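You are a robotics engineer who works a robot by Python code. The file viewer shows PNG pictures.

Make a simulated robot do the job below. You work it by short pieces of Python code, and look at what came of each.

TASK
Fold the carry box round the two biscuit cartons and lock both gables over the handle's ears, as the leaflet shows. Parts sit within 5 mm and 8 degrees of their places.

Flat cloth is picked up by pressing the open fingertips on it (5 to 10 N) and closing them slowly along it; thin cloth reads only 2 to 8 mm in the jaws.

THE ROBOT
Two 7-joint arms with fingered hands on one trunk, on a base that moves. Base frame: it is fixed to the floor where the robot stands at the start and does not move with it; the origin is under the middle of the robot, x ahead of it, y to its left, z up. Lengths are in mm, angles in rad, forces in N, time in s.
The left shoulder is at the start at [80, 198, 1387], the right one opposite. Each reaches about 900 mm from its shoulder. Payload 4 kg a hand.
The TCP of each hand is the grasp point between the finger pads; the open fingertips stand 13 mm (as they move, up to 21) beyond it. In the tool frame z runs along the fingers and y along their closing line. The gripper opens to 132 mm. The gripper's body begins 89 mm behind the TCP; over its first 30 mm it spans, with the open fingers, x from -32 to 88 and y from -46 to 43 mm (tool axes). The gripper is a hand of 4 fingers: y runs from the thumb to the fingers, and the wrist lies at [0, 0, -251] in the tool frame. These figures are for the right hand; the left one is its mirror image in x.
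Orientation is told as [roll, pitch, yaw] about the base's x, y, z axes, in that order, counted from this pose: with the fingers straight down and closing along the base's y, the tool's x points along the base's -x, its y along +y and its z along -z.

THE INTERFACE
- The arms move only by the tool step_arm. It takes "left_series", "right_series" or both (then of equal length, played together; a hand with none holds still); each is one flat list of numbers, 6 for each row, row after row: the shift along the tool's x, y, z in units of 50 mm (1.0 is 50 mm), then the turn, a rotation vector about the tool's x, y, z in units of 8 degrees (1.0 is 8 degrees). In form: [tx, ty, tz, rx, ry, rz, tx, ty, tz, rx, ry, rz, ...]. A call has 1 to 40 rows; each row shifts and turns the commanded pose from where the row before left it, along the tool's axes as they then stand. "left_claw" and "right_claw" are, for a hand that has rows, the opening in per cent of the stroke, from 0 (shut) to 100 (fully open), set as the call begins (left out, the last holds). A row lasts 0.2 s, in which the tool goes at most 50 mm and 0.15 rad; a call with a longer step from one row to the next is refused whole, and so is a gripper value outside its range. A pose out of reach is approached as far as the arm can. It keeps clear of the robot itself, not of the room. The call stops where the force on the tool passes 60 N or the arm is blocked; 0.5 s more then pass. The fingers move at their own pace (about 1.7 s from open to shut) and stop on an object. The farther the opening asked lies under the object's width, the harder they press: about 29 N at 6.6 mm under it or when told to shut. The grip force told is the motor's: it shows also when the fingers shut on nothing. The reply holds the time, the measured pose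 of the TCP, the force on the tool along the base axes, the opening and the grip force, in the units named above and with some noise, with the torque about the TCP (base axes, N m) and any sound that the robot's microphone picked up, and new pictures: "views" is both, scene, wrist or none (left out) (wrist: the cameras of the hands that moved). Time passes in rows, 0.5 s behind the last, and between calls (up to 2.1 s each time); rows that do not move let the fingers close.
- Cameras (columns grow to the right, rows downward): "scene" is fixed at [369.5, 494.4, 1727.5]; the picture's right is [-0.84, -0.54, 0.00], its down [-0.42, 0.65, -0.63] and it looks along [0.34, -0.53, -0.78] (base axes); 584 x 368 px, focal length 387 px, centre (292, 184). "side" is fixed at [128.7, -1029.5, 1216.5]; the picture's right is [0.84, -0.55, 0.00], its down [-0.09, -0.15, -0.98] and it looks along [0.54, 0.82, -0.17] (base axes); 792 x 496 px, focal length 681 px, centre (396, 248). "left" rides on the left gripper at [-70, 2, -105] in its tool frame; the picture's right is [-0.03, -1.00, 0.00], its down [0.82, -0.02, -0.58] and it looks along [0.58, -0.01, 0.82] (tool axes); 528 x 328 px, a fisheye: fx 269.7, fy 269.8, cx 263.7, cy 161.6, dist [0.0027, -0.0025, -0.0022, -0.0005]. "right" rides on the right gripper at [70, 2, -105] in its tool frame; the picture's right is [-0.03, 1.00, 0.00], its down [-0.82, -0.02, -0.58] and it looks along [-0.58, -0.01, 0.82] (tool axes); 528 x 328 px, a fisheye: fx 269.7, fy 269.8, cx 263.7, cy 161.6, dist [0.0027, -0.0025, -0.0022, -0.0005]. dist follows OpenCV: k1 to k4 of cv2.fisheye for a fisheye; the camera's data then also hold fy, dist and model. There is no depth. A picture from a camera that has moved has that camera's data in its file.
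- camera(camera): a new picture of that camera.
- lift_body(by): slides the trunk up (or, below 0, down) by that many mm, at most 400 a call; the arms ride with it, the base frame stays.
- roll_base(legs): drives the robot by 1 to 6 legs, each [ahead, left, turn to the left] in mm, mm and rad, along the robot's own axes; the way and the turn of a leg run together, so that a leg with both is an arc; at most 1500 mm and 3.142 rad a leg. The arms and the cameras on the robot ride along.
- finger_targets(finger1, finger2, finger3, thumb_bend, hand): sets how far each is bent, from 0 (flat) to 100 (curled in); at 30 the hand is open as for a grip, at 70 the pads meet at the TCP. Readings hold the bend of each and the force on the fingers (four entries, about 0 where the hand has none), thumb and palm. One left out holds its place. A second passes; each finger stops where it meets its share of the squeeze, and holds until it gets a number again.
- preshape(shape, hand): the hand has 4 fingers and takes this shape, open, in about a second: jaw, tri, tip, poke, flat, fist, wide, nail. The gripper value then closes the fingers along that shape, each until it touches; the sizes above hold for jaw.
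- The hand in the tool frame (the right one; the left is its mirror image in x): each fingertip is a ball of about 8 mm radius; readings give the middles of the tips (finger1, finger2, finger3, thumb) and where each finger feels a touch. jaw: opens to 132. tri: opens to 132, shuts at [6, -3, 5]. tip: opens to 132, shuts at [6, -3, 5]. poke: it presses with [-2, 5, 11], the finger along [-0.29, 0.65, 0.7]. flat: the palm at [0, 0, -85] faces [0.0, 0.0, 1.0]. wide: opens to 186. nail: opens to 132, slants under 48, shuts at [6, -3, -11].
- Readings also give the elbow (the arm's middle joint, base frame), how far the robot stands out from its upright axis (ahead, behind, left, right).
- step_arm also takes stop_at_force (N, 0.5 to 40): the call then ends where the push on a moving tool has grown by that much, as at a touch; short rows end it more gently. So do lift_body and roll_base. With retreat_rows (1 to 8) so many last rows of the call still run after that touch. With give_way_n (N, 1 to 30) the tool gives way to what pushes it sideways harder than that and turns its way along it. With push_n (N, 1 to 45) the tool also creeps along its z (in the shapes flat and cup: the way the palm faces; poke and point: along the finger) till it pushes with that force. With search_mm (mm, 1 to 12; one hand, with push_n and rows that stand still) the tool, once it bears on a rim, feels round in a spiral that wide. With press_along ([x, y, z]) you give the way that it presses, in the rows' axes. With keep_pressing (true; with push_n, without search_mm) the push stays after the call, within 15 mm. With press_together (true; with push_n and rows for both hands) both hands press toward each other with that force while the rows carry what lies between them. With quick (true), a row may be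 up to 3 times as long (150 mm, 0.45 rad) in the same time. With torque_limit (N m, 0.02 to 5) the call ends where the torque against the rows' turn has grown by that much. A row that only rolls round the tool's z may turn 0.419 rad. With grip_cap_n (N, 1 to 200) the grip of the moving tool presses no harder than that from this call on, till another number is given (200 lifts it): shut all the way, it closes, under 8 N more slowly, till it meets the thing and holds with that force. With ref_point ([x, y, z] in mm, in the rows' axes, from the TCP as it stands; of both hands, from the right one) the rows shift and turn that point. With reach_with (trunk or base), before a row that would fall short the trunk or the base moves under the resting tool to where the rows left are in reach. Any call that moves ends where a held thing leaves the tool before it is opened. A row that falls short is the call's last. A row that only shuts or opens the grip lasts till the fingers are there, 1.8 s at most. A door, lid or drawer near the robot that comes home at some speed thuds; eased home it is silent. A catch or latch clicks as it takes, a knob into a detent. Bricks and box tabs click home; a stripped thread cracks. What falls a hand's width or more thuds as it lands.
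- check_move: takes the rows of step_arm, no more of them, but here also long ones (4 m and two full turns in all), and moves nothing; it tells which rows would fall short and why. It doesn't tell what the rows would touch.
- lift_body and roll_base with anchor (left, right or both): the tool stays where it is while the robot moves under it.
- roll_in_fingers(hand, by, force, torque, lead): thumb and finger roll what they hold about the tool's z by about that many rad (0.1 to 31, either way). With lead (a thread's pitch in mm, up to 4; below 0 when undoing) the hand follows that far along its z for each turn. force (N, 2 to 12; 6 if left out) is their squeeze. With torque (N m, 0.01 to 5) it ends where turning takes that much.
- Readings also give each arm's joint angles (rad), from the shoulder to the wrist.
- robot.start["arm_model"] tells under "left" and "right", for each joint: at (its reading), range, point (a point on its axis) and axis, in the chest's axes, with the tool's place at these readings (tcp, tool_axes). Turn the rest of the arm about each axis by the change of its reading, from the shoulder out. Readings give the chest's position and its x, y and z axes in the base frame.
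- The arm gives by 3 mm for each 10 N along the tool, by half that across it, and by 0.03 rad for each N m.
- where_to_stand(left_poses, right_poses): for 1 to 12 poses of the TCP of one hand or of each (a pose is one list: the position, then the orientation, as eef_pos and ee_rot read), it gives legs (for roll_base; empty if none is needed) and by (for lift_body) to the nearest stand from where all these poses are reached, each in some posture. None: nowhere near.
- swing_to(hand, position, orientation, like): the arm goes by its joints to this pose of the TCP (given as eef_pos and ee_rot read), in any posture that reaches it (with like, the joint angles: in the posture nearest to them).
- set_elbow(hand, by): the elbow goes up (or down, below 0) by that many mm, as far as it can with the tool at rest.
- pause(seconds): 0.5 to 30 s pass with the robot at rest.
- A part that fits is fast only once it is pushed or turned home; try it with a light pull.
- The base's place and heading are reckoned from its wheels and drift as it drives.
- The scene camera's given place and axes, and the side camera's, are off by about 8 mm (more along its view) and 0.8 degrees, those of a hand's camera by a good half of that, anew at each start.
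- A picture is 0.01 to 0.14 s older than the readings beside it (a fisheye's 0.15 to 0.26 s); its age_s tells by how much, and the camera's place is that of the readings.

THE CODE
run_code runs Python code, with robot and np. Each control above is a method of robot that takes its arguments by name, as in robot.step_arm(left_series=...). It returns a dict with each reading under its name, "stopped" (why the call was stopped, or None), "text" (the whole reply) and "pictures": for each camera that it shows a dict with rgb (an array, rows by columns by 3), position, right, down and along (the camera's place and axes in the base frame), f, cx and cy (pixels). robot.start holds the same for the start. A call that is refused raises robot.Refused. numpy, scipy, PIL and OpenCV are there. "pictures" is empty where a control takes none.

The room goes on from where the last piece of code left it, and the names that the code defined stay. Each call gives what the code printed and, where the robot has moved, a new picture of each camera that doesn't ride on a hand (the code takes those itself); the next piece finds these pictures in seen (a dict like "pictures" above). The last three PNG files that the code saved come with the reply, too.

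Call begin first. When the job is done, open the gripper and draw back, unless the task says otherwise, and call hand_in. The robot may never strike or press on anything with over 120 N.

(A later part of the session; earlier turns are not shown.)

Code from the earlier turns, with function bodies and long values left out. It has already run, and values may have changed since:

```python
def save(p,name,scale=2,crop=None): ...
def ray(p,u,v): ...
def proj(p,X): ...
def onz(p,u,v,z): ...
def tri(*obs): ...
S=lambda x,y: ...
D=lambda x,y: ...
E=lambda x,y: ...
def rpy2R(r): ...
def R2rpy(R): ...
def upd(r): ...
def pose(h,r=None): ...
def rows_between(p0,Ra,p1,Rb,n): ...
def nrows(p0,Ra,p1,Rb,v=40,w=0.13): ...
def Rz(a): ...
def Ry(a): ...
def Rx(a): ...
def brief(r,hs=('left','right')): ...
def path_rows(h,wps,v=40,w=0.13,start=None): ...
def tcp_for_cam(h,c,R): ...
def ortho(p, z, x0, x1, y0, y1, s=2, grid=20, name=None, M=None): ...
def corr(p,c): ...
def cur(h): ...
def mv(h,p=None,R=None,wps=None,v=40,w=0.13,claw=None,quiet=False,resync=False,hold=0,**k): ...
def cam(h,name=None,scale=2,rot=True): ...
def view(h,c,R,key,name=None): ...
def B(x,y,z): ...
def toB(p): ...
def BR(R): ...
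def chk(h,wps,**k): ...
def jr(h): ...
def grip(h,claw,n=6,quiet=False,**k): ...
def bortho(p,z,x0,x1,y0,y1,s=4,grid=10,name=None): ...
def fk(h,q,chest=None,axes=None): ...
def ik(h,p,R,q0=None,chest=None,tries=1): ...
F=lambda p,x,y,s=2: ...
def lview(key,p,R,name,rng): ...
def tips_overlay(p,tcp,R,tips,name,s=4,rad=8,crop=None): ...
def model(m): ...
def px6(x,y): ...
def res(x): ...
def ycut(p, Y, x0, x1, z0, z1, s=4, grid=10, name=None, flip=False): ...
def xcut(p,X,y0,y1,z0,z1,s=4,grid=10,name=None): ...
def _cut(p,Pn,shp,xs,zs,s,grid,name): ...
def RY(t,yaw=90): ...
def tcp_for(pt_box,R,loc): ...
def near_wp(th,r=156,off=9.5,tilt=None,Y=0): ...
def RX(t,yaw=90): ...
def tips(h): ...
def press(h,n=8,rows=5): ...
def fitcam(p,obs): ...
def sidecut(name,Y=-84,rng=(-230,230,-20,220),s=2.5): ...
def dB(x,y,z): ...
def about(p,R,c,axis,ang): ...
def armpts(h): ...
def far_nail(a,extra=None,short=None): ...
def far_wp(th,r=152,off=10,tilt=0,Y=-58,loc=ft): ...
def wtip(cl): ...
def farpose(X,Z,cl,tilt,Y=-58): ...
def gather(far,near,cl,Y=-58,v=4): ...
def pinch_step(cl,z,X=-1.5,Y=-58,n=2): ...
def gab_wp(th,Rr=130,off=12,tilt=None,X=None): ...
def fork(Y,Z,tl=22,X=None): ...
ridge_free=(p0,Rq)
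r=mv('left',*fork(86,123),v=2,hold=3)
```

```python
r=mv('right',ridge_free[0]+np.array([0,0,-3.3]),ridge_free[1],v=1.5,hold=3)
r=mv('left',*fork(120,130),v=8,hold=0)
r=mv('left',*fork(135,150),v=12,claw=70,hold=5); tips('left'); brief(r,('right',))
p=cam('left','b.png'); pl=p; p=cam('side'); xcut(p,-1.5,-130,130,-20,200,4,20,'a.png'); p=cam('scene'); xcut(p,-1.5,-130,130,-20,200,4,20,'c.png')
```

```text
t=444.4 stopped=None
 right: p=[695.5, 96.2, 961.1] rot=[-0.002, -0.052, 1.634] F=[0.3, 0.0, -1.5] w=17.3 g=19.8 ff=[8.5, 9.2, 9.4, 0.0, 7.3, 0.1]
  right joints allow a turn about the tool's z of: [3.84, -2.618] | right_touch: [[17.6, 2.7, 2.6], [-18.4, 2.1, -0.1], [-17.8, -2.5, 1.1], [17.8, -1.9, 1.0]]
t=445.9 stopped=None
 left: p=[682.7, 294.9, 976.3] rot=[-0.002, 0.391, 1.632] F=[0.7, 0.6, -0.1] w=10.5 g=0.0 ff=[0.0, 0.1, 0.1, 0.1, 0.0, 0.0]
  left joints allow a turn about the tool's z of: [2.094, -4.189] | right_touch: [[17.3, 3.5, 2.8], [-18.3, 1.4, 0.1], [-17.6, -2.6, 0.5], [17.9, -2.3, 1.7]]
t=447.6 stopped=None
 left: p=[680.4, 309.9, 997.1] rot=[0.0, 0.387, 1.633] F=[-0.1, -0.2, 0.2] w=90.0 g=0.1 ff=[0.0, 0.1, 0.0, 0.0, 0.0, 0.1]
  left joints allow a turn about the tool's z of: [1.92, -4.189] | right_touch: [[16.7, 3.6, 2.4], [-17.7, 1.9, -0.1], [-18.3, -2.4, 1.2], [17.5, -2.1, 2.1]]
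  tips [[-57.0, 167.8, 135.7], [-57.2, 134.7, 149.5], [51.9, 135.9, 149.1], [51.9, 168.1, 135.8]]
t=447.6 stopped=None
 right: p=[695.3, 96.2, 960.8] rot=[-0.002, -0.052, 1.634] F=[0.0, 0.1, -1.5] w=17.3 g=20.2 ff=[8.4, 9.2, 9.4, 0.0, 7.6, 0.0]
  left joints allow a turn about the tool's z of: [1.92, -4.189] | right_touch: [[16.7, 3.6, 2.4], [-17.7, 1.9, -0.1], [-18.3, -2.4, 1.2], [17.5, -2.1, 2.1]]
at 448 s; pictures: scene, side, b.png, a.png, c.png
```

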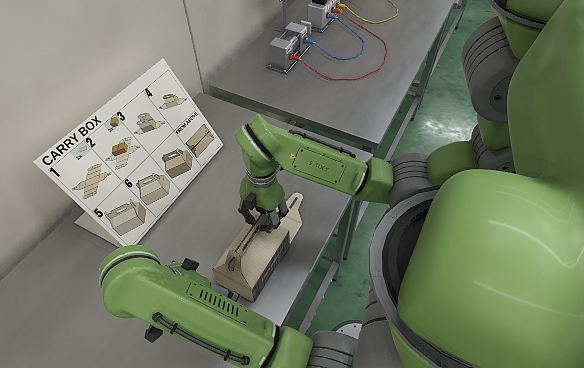

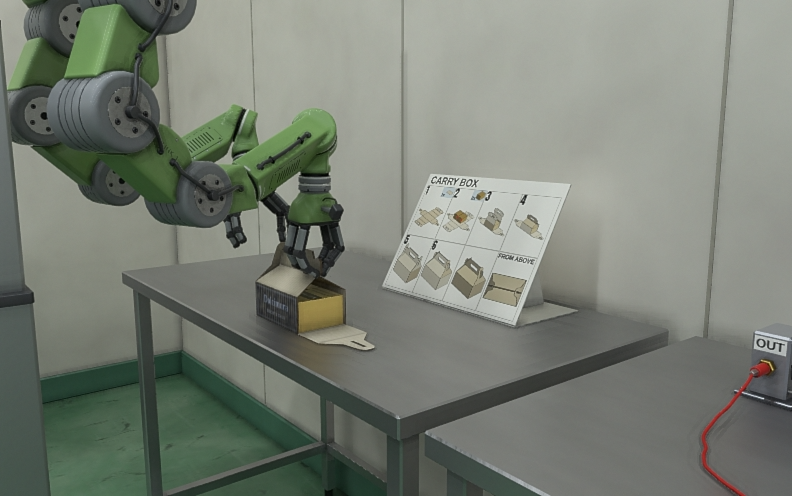

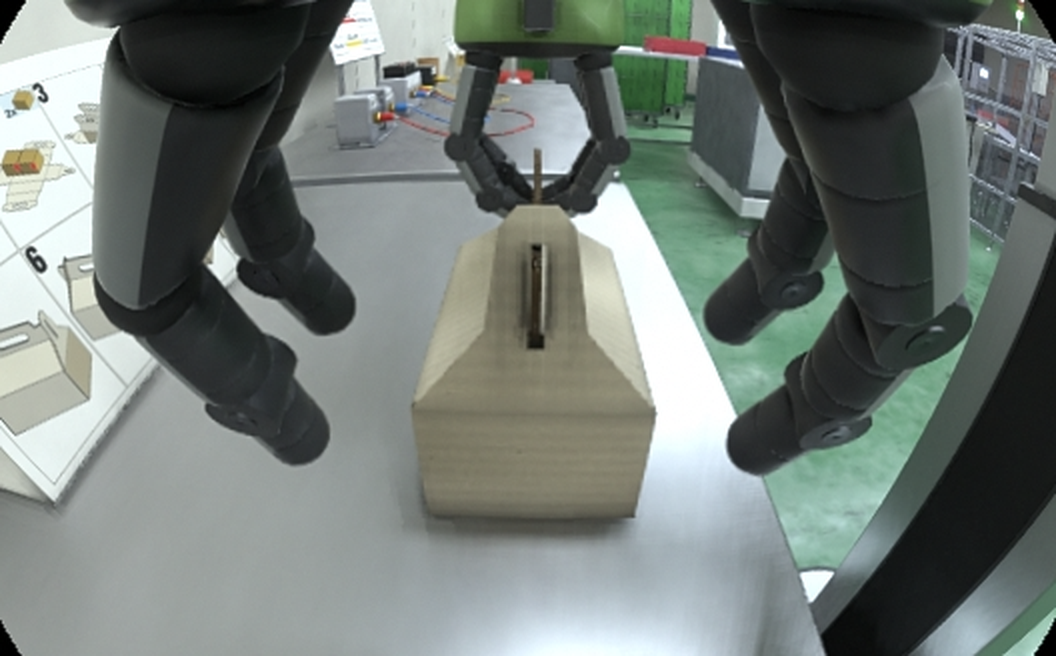

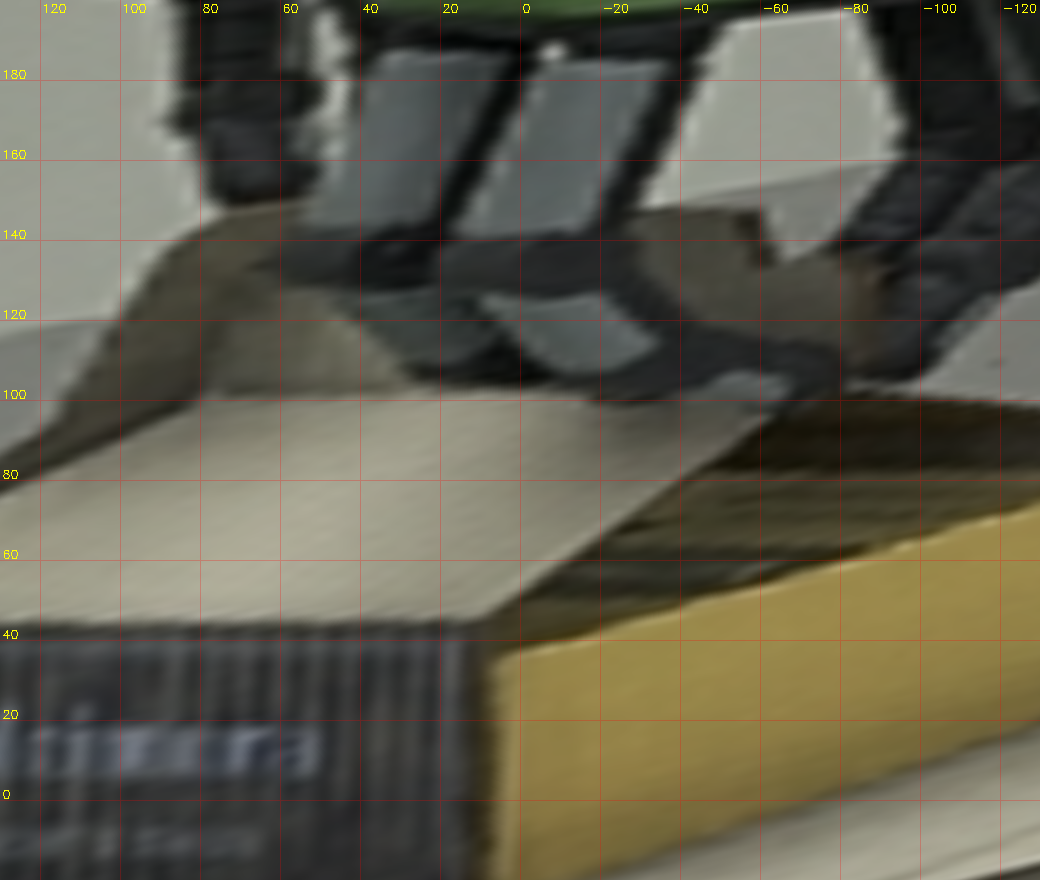

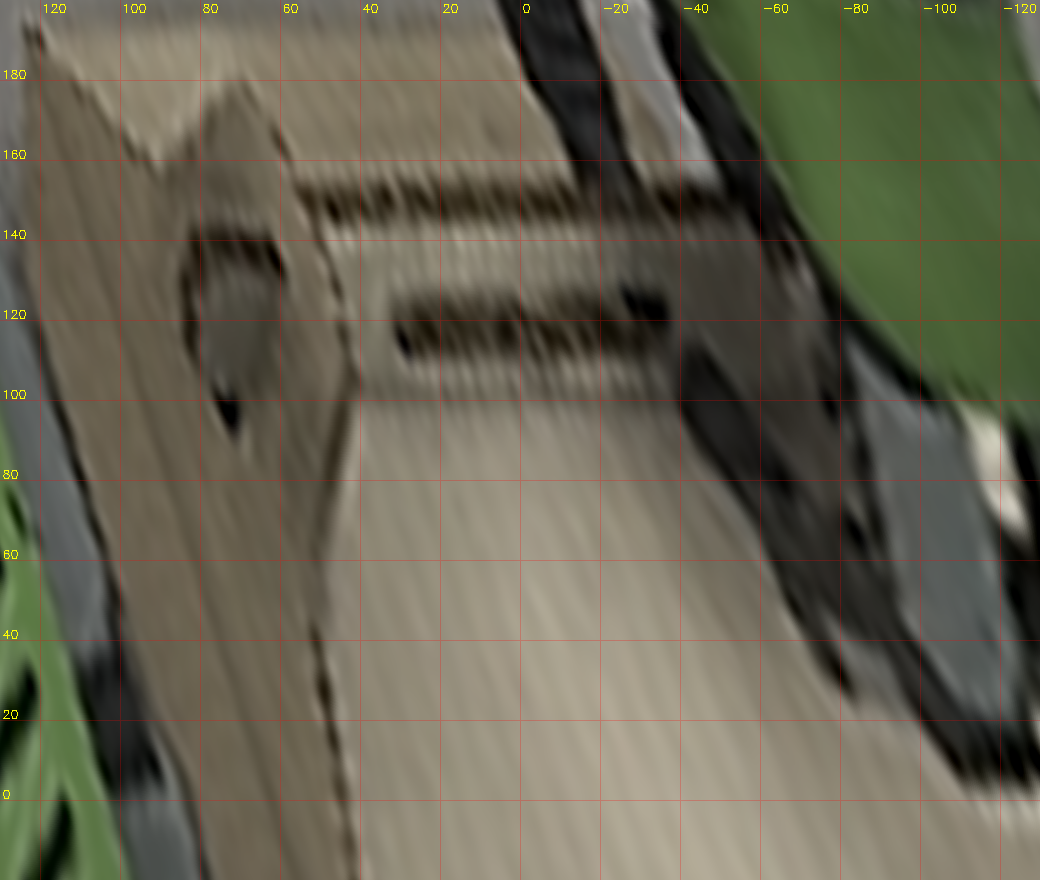

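```python
r=mv('right',ridge_free[0]+np.array([0,0,-4.5]),ridge_free[1],v=1.5,hold=3); tips('right')
r=grip('right',14,n=5); tips('right')
p=cam('right','c.png'); p=cam('left','b.png')
```

```text
t=448.9 stopped=None
 right: p=[695.4, 96.2, 960.7] rot=[-0.002, -0.052, 1.634] F=[-0.3, 0.2, 1.9] w=17.4 g=19.9 ff=[10.0, 9.1, 9.2, 0.0, 7.7, 0.1]
  right joints allow a turn about the tool's z of: [3.84, -2.618] | right_touch: [[17.0, 3.3, 4.3], [-18.1, 2.1, 0.9], [-17.8, -2.6, 1.5], [18.1, -2.0, 0.8]]
  tips [[-9.1, -78.4, 110.4], [-8.1, -43.3, 112.1], [6.4, -42.9, 110.8], [6.2, -79.7, 108.6]]
t=450.8 stopped=None
 right: p=[695.0, 97.4, 958.6] rot=[-0.002, -0.052, 1.634] F=[-0.1, -0.1, -0.2] w=24.3 g=0.0 ff=[0.7, 0.0, 0.1, 0.0, 0.0, 0.0]
  right joints allow a turn about the tool's z of: [3.84, -2.618] | right_touch: [[15.3, 10.7, 9.3], -, -, -]
  tips [[-13.0, -77.5, 107.0], [-12.9, -41.0, 108.7], [8.7, -41.5, 108.2], [10.9, -77.1, 106.2]]
at 451 s; pictures: scene, side, c.png, b.png
```

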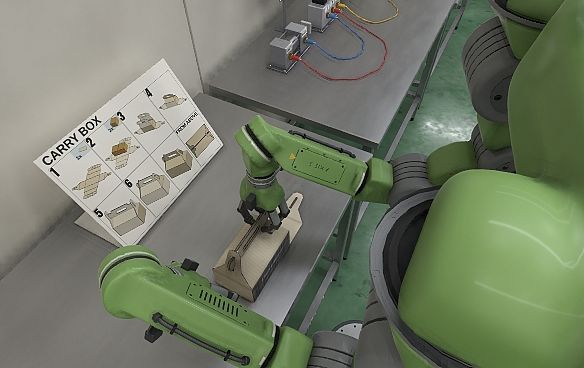

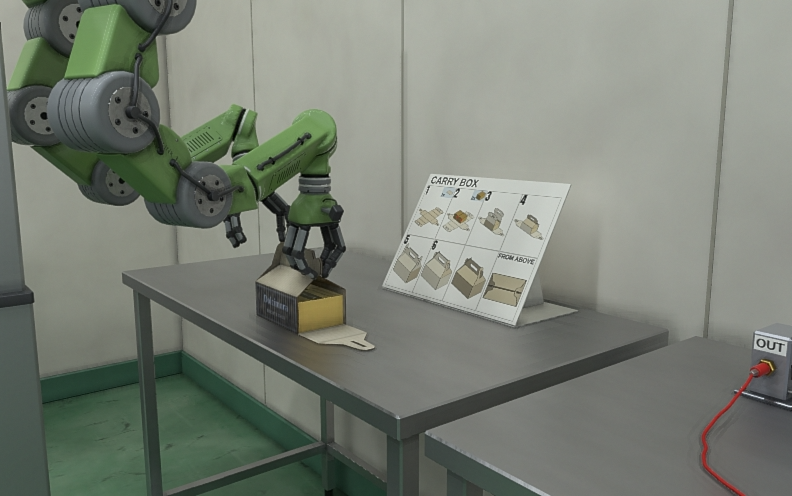

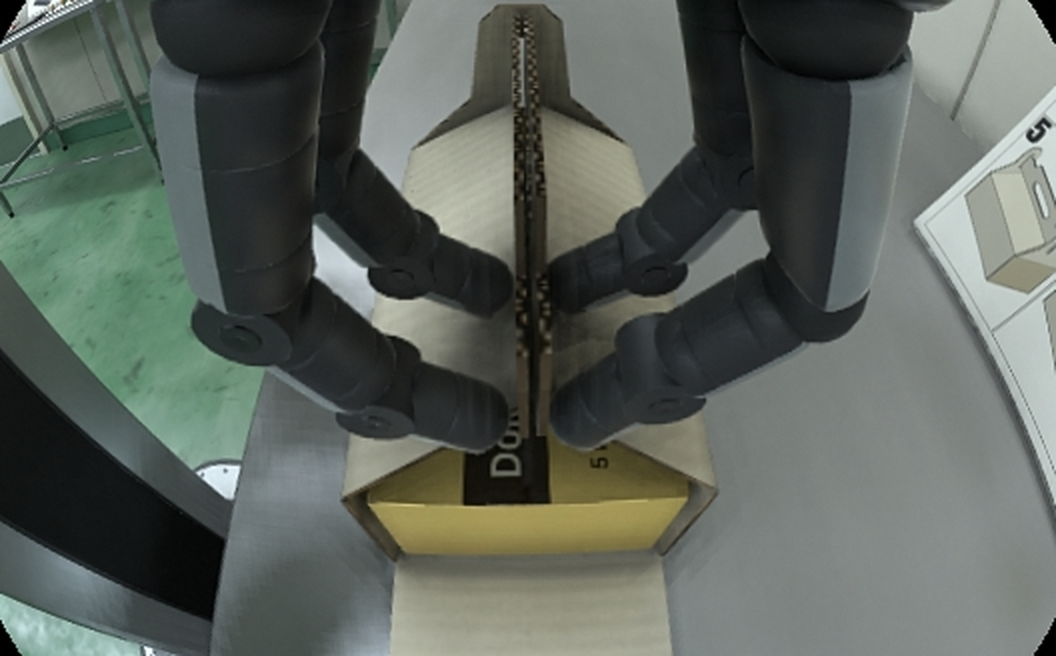

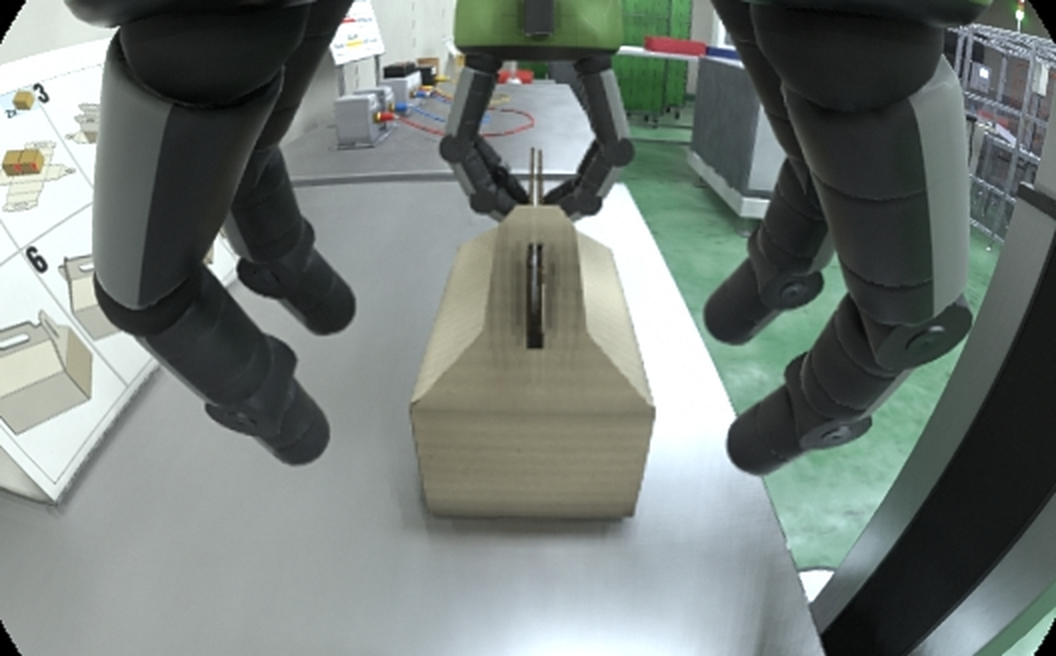

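```python
pp,RR=cur('right')
r=mv('right',pp+[0,0,8],RR,v=3,claw=22,hold=3); tips('right')
p=cam('right','c.png')
r=mv('right',pp+[0,0,70],RR,v=10,hold=1,stop_at_force=5); tips('right')
p=cam('right','a.png'); p=cam('left','b.png'); jr('right'); jr('left')
```

```text
t=452.1 stopped=None
 right: p=[694.4, 97.0, 966.9] rot=[-0.002, -0.052, 1.634] F=[0.7, -0.3, -0.5] w=41.9 g=0.0 ff=[0.1, 0.1, 0.0, 0.1, 0.0, 0.0]
  right joints allow a turn about the tool's z of: [3.84, -2.618]
  tips [[-30.3, -77.8, 110.6], [-29.4, -42.4, 112.8], [26.5, -42.0, 113.0], [27.1, -77.5, 110.7]]
t=454.9 stopped=None
 right: p=[693.6, 97.6, 1029.3] rot=[-0.002, -0.052, 1.634] F=[0.4, 0.6, -1.0] w=42.0 g=0.0 ff=[0.1, 0.0, 0.1, 0.1, 0.0, 0.0]
  right joints allow a turn about the tool's z of: [3.84, -2.443]
  tips [[-31.0, -77.2, 173.0], [-30.1, -41.7, 175.2], [25.8, -41.4, 175.4], [26.4, -76.9, 173.1]]
   q [-0.358, -0.473, 1.354, 1.164, 2.016, 2.731, -0.785] elbow [432.0, -35.9, 1171.6] chest [270.7, 123.4, 1400.0]
   q [0.154, -0.412, 1.023, 1.412, 2.327, 2.81, -1.216] elbow [389.3, 339.5, 1127.5] chest [270.7, 123.4, 1400.0]
at 455 s; pictures: scene, side, c.png, a.png, b.png
```

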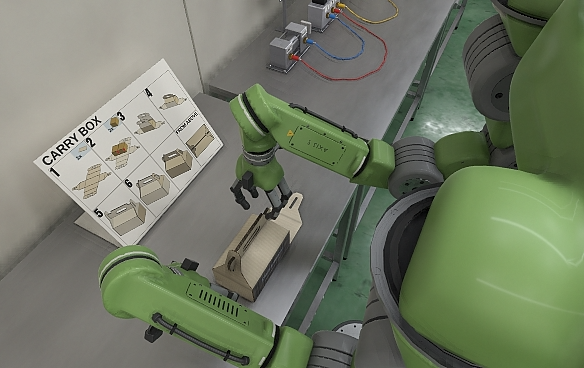

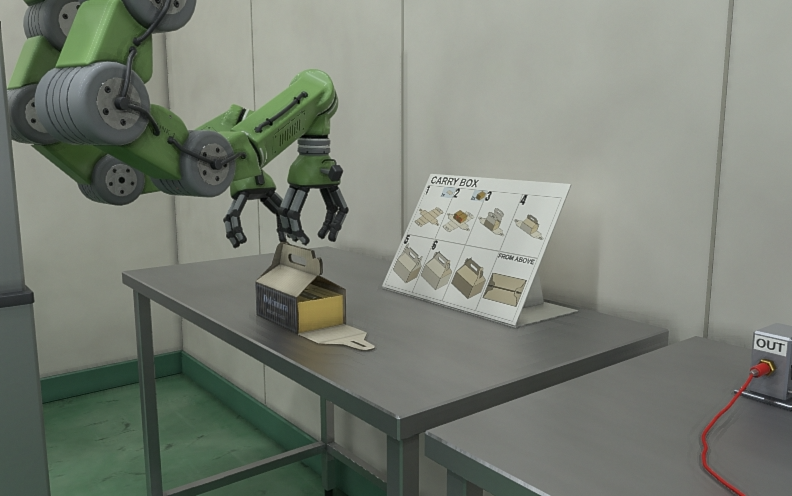

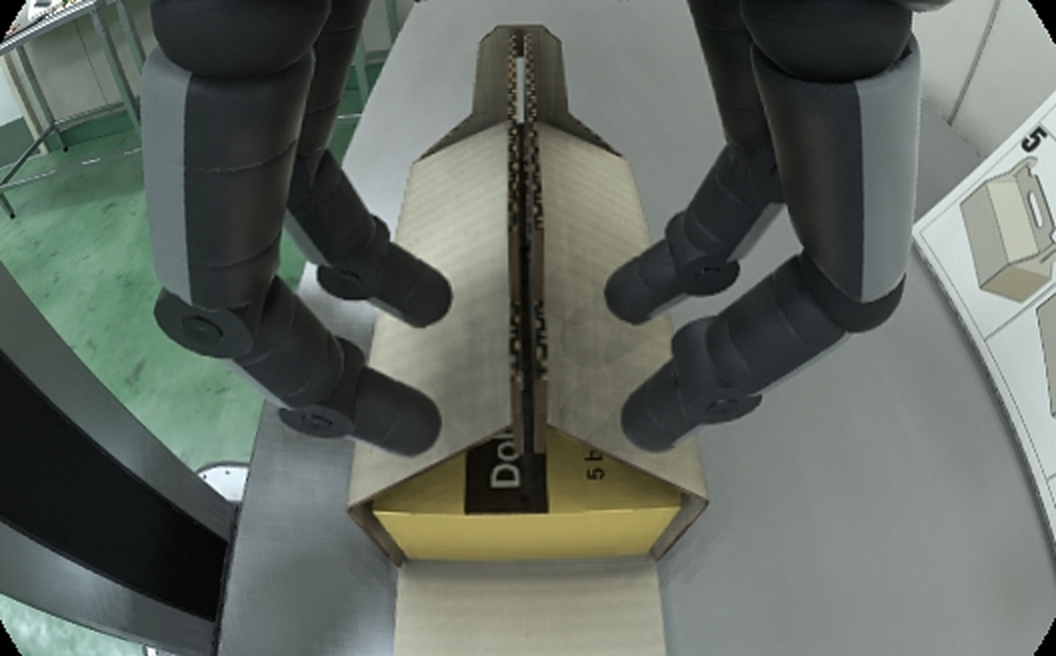

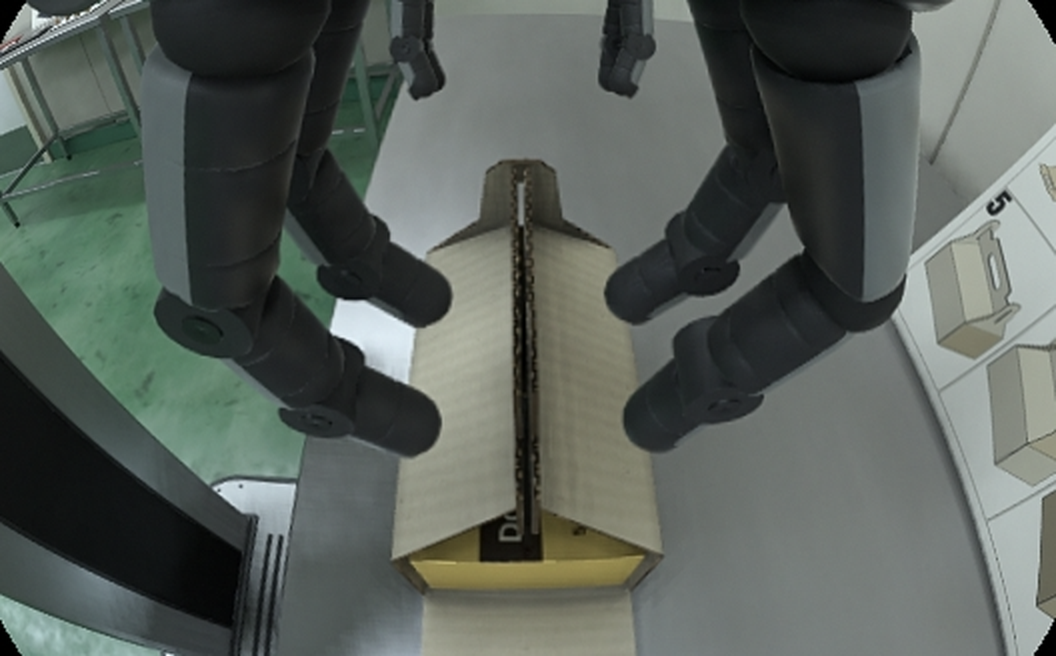

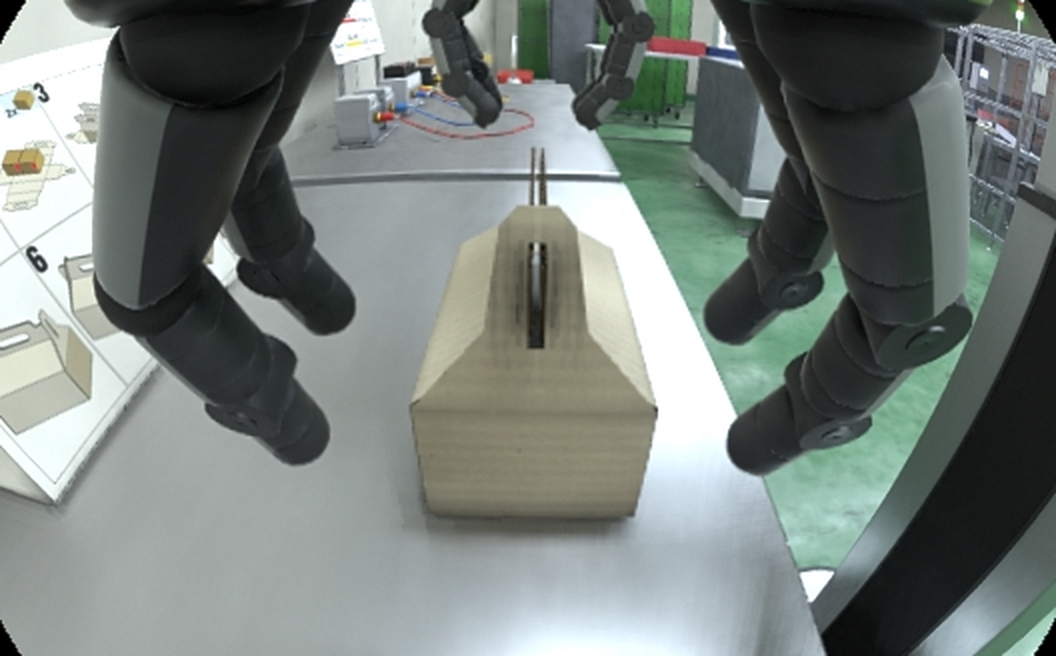

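```python
print(chk('right',[(B(-2,-170,150),RX(0))]))
r=mv('right',wps=[(B(-2,-130,179),RX(0)),(B(-2,-175,150),RX(0))],v=15,stop_at_force=6,hold=1)
r=upd(robot.preshape(shape='jaw',hand='right')); brief(r,('right',))
jr('right')
p=cam('right','a.png'); bortho(p,1.5,-90,90,-270,-60,5,10,'b.png'); ycut(p,-85,-80,80,-10,170,5,10,'c.png')
```

```text
every row is in reach
right fingertips at the last pose, as now bent (base frame): [[673.0, -33.0, 994.0], [671.0, 3.0, 994.0], [727.0, 6.0, 994.0], [729.0, -30.0, 994.0]]
every row is in reach
right fingertips at the last pose, as now bent (base frame): [[673.0, -33.0, 994.0], [671.0, 3.0, 994.0], [727.0, 6.0, 994.0], [729.0, -30.0, 994.0]]
t=460.3 stopped=None
 right: p=[699.1, -19.3, 1000.0] rot=[0.002, 0.005, 1.634] F=[-1.2, -0.1, 0.9] w=42.0 g=0.0 ff=[0.1, 0.0, 0.0, 0.1, 0.0, 0.0]
  right joints allow a turn about the tool's z of: [4.189, -2.094]
t=461.2 stopped=None
 right: p=[699.1, -19.2, 1000.1] rot=[0.002, 0.006, 1.634] F=[-0.1, 0.0, 0.2] w=126.1 g=0.0 ff=[0.1, 0.1, 0.1, 0.1, 0.0, 0.1]
   q [-0.075, -0.604, 1.354, 1.225, 2.066, 2.608, -0.988] elbow [405.2, -60.4, 1166.5] chest [270.7, 123.1, 1400.0]
at 461 s; pictures: scene, side, a.png, b.png, c.png
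```

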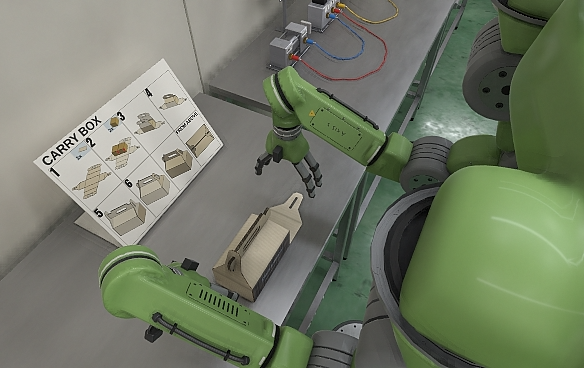

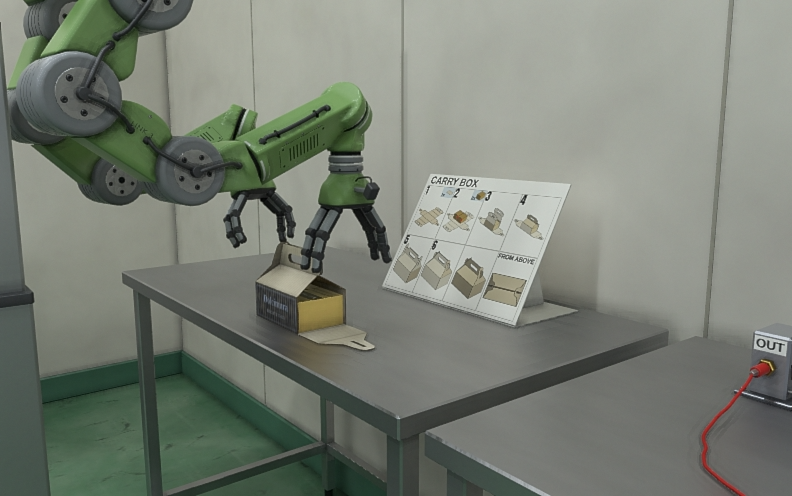

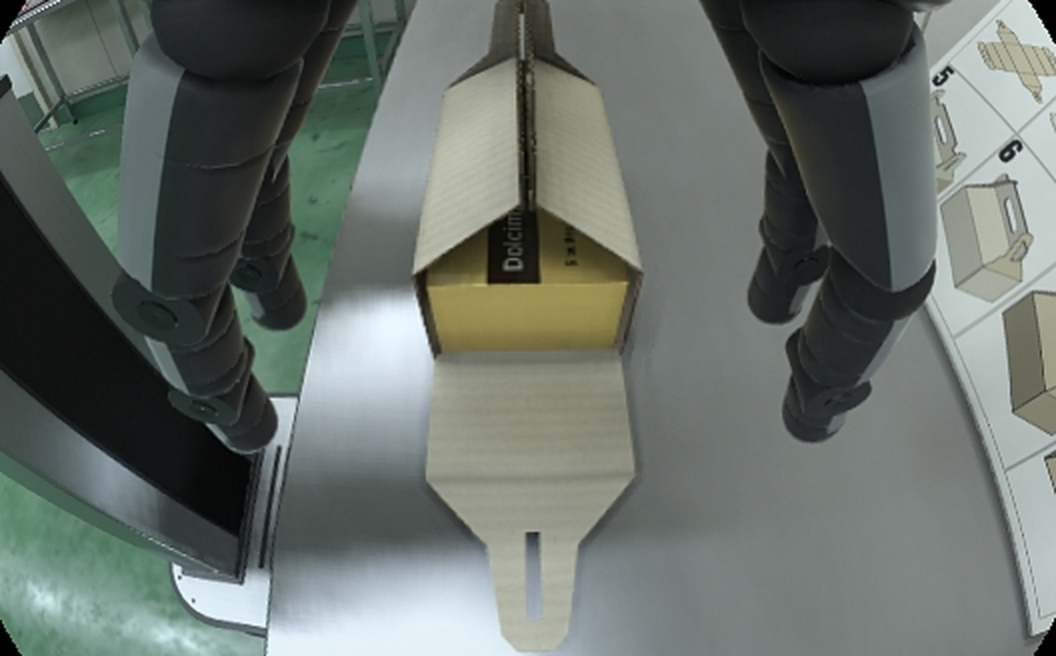

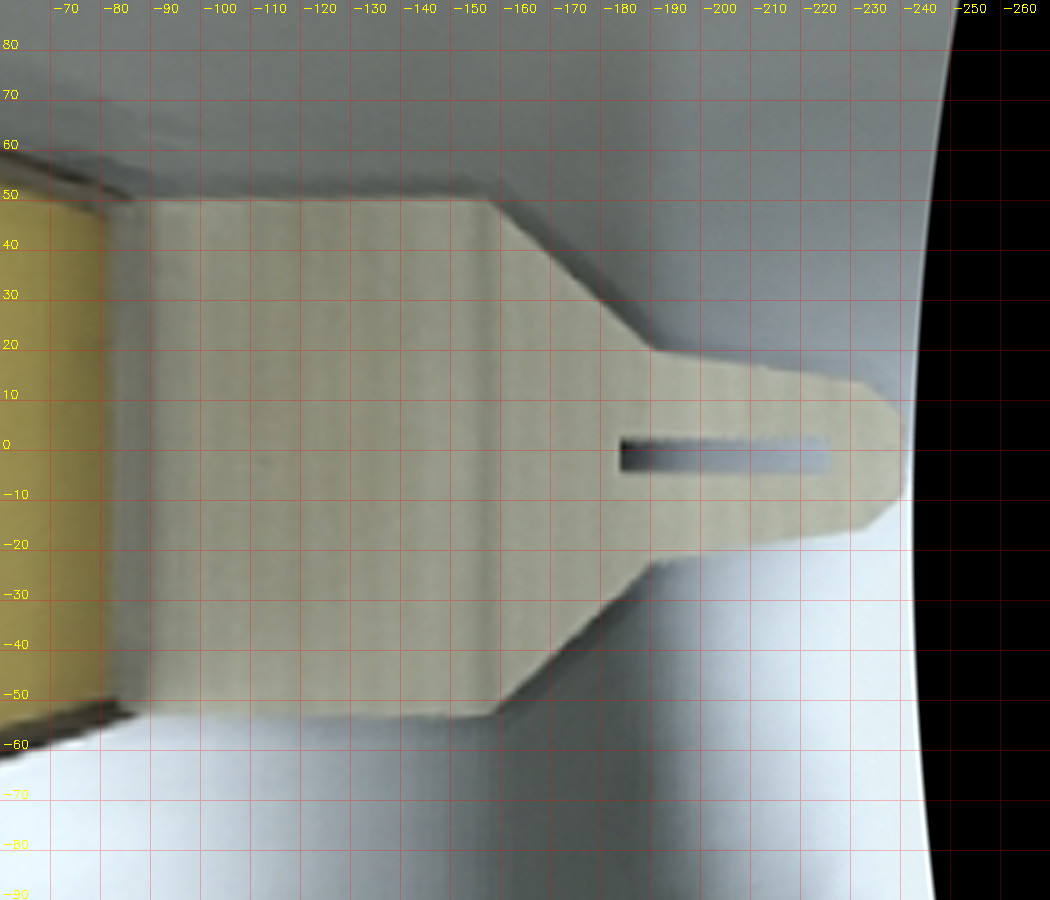

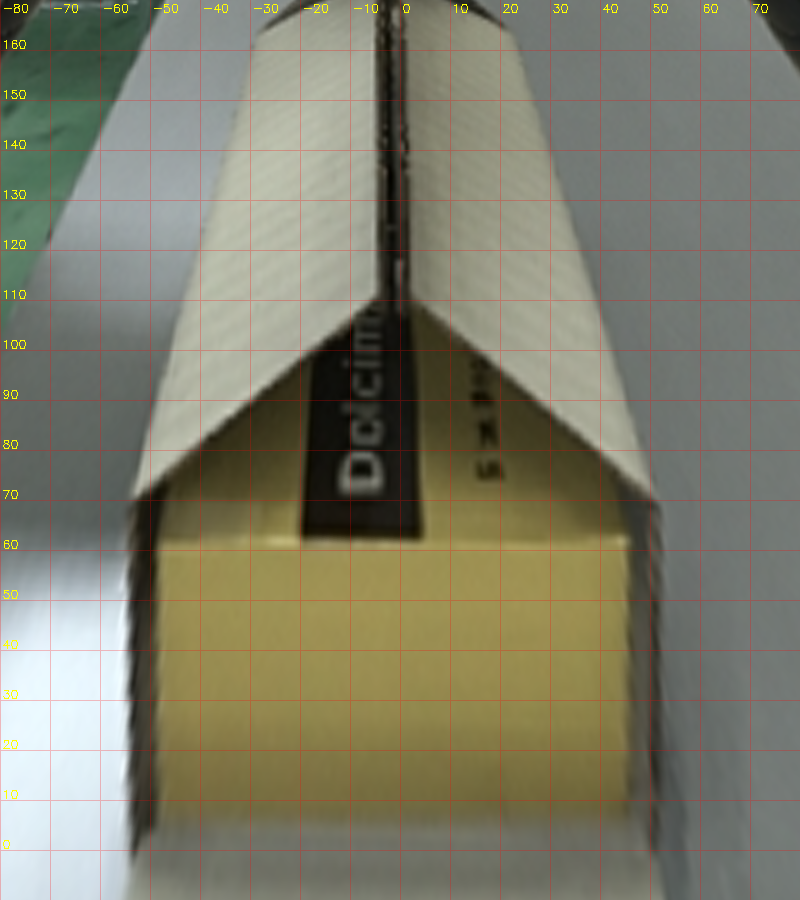

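```python
XC=-1.7
wps=[(B(XC,130,175),RX(12)),(B(XC,60,180),RX(0)),(B(XC,12,165),RX(0))]
print(chk('left',wps+[(B(XC,12,117),RX(0)),(B(XC,12,165),RX(0))]))
r=mv('left',wps=wps,v=12,stop_at_force=5,hold=2,claw=60); tips('left'); jr('left')
p=cam('left','a.png'); bortho(p,150,-60,60,-100,100,5,10,'b.png')
```

```text
every row is in reach
left fingertips at the last pose, as now bent (base frame): [[637.0, 184.0, 1009.0], [639.0, 148.0, 1009.0], [748.0, 155.0, 1010.0], [745.0, 191.0, 1010.0]]
every row is in reach
left fingertips at the last pose, as now bent (base frame): [[637.0, 184.0, 1009.0], [639.0, 148.0, 1009.0], [748.0, 155.0, 1010.0], [745.0, 191.0, 1010.0]]
t=468.4 stopped=None
 left: p=[690.2, 168.4, 1015.3] rot=[-0.005, 0.004, 1.636] F=[0.0, 1.1, 0.3] w=79.0 g=0.1 ff=[0.0, 0.1, 0.0, 0.0, 0.0, 0.0]
  left joints allow a turn about the tool's z of: [2.618, -3.84]
  tips [[-48.8, 28.8, 160.0], [-48.7, -7.1, 160.4], [46.3, -6.5, 160.3], [46.1, 29.6, 159.9]]
   q [-0.487, -0.276, 1.112, 1.229, 1.857, 2.852, -0.806] elbow [425.9, 283.9, 1153.8] chest [271.3, 122.1, 1401.2]
at 468 s; pictures: scene, side, a.png, b.png
```

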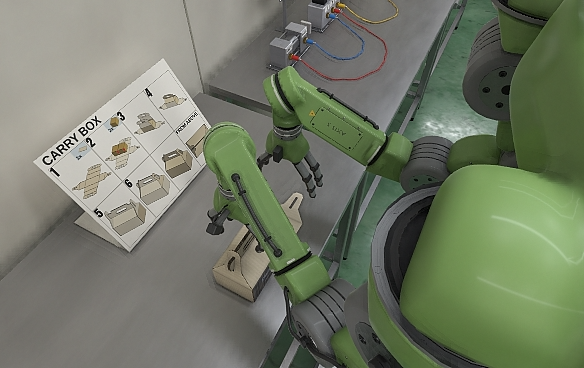

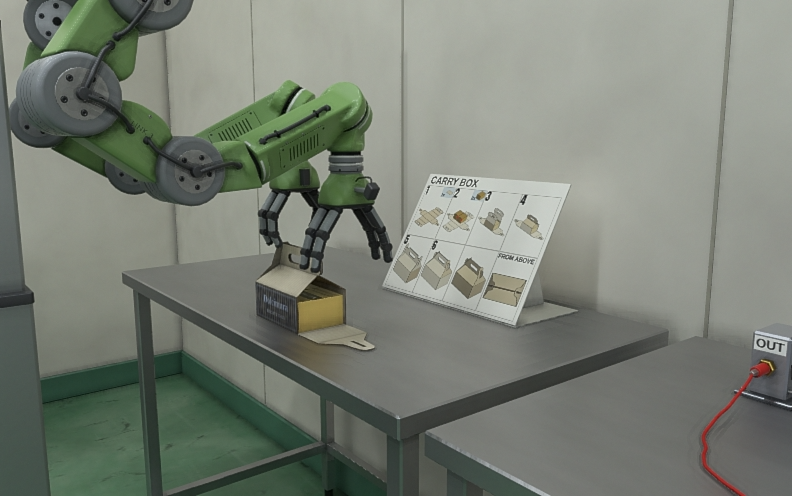

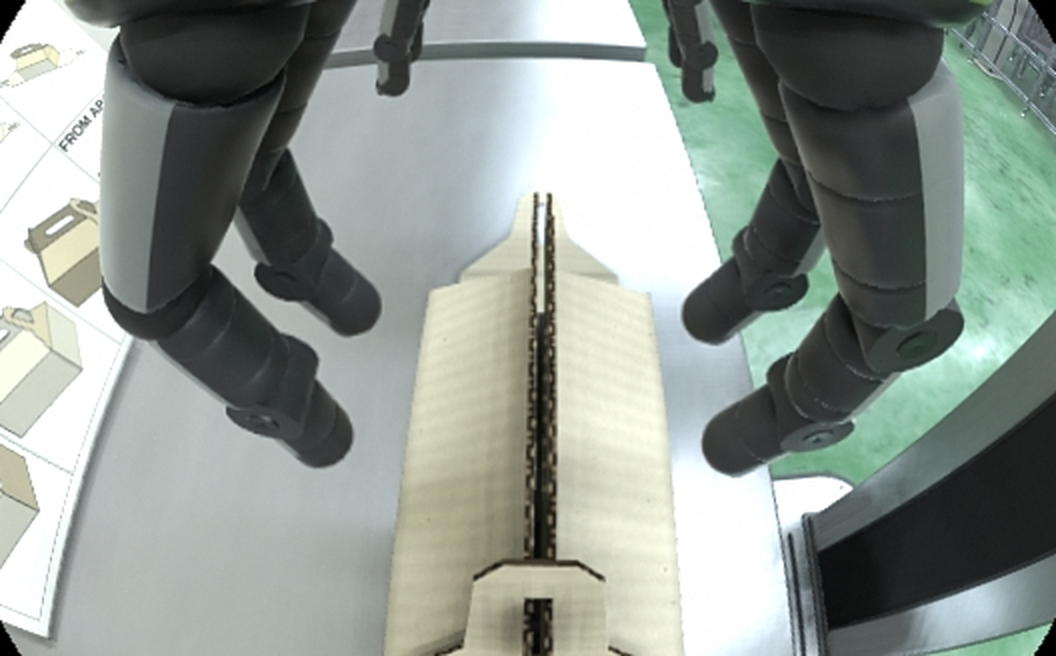

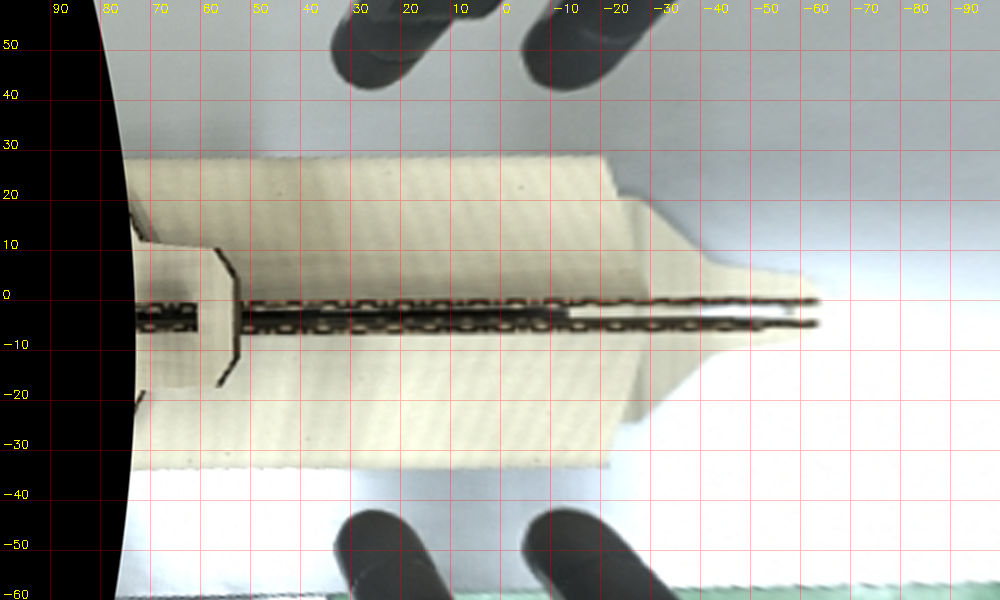

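```python
XL=-4.0
r=mv('left',wps=[(B(XL,12,150),RX(0)),(B(XL,12,119),RX(0))],v=5,stop_at_force=4,hold=2,claw=30); tips('left')
p=cam('left','a.png')
r=grip('left',12,n=5,grip_cap_n=20); tips('left')
p=cam('left','b.png')
```

```text
t=471.2 stopped=None
 left: p=[690.4, 169.9, 969.2] rot=[-0.004, 0.004, 1.636] F=[0.0, 0.5, 0.1] w=39.4 g=0.1 ff=[0.0, 0.1, 0.0, 0.0, 0.0, 0.0]
  left joints allow a turn about the tool's z of: [2.618, -3.665]
  tips [[-28.1, 31.0, 113.6], [-29.2, -5.1, 114.8], [25.5, -5.4, 113.9], [26.5, 31.6, 114.2]]
t=473.0 stopped=None
 left: p=[690.5, 170.0, 969.4] rot=[-0.002, 0.004, 1.633] F=[-0.1, -0.3, 0.3] w=16.4 g=0.1 ff=[0.1, 0.1, 0.1, 0.1, 0.0, 0.0]
  left joints allow a turn about the tool's z of: [2.618, -3.665]
  tips [[-17.6, 30.9, 114.4], [-17.6, -5.7, 114.3], [14.4, -5.4, 114.4], [15.2, 30.6, 114.9]]
at 473 s; pictures: scene, side, a.png, b.png
```

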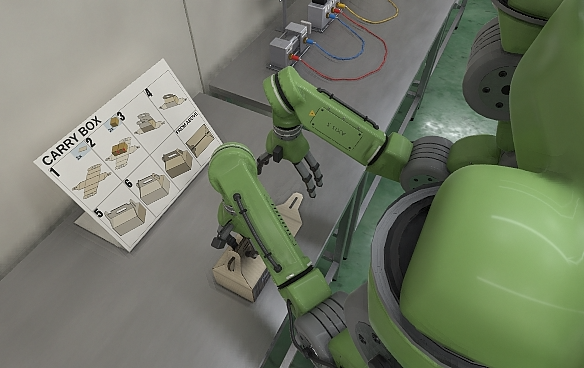

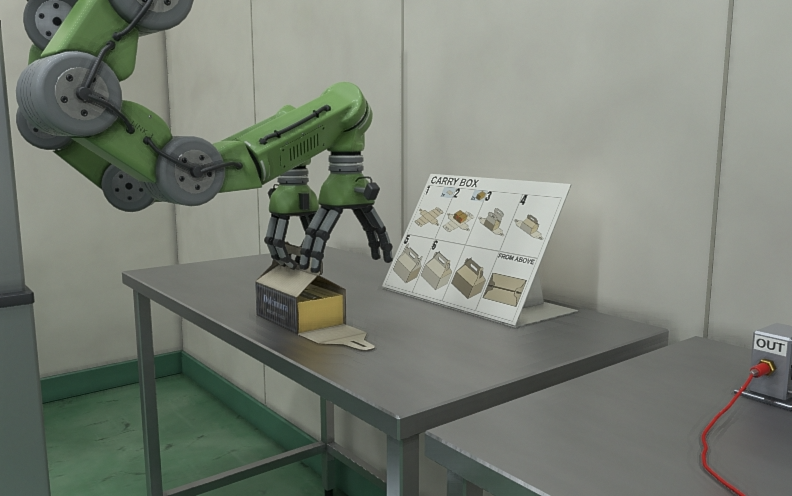

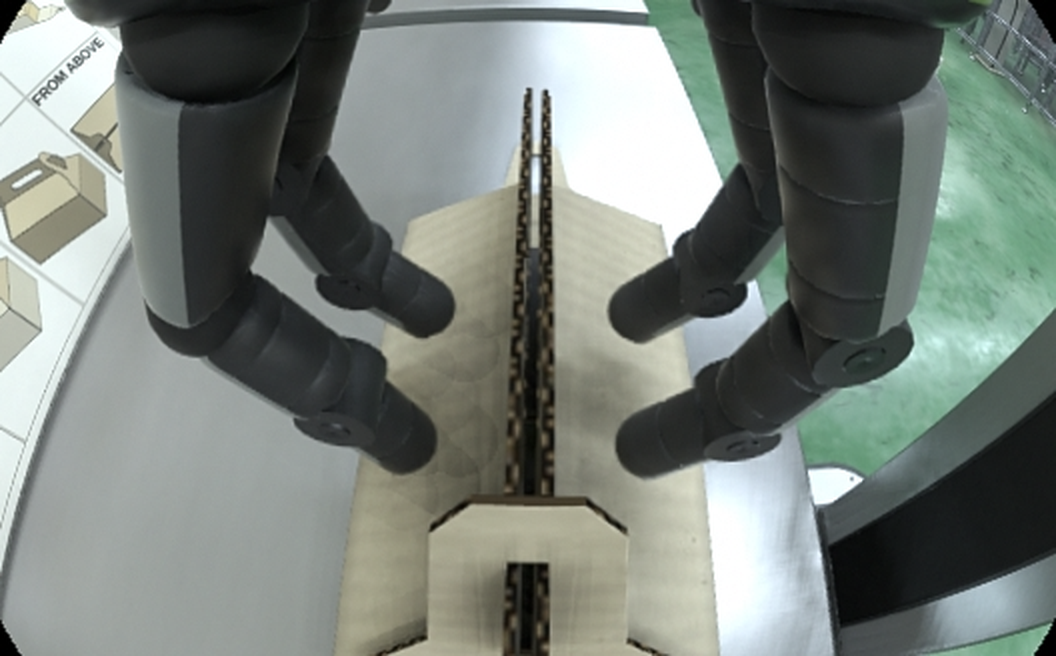

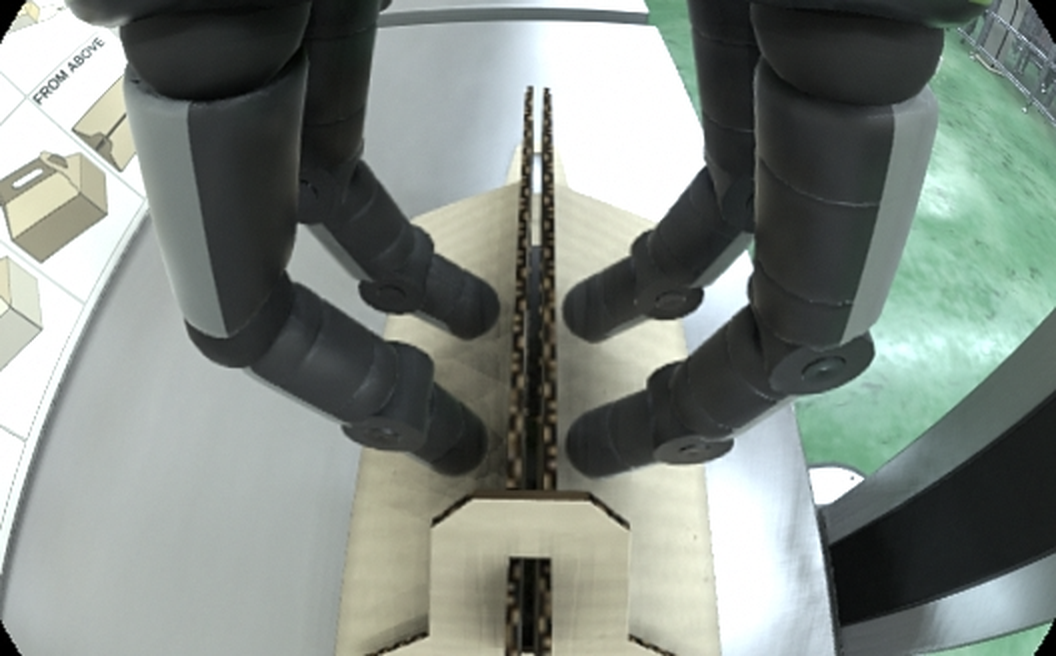

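```python
r=mv('left',B(XL-0.7,12,116.5),RX(0),v=2,hold=2); tips('left')
r=grip('left',0,n=8,grip_cap_n=20); tips('left')
p=cam('left','b.png'); p=cam('right','a.png'); ycut(p,-85,-80,80,-10,170,5,10,'c.png')
```

```text
t=473.9 stopped=None
 left: p=[689.2, 168.3, 965.4] rot=[-0.002, 0.005, 1.634] F=[-0.4, 0.1, 0.3] w=16.4 g=0.1 ff=[0.0, 0.1, 0.1, 0.0, 0.1, 0.0]
  left joints allow a turn about the tool's z of: [2.618, -3.665]
  tips [[-19.0, 29.3, 110.4], [-19.0, -7.3, 110.4], [13.0, -7.0, 110.4], [13.8, 29.0, 110.8]]
t=476.1 stopped=None
 left: p=[688.9, 168.4, 966.1] rot=[-0.002, 0.005, 1.634] F=[0.0, -0.3, 0.4] w=0.9 g=19.9 ff=[17.8, 17.3, 17.2, 0.1, 17.8, 0.0]
  left joints allow a turn about the tool's z of: [2.618, -3.665] | left_touch: [[-18.1, 2.4, 3.5], [18.0, 2.0, 3.9], [18.3, -1.9, 3.0], [-17.5, -0.9, 4.0]]
  tips [[-10.5, 30.0, 111.9], [-10.3, -7.1, 112.4], [2.8, -6.4, 112.9], [3.7, 29.5, 112.3]]
at 476 s; pictures: scene, side, b.png, a.png, c.png
```

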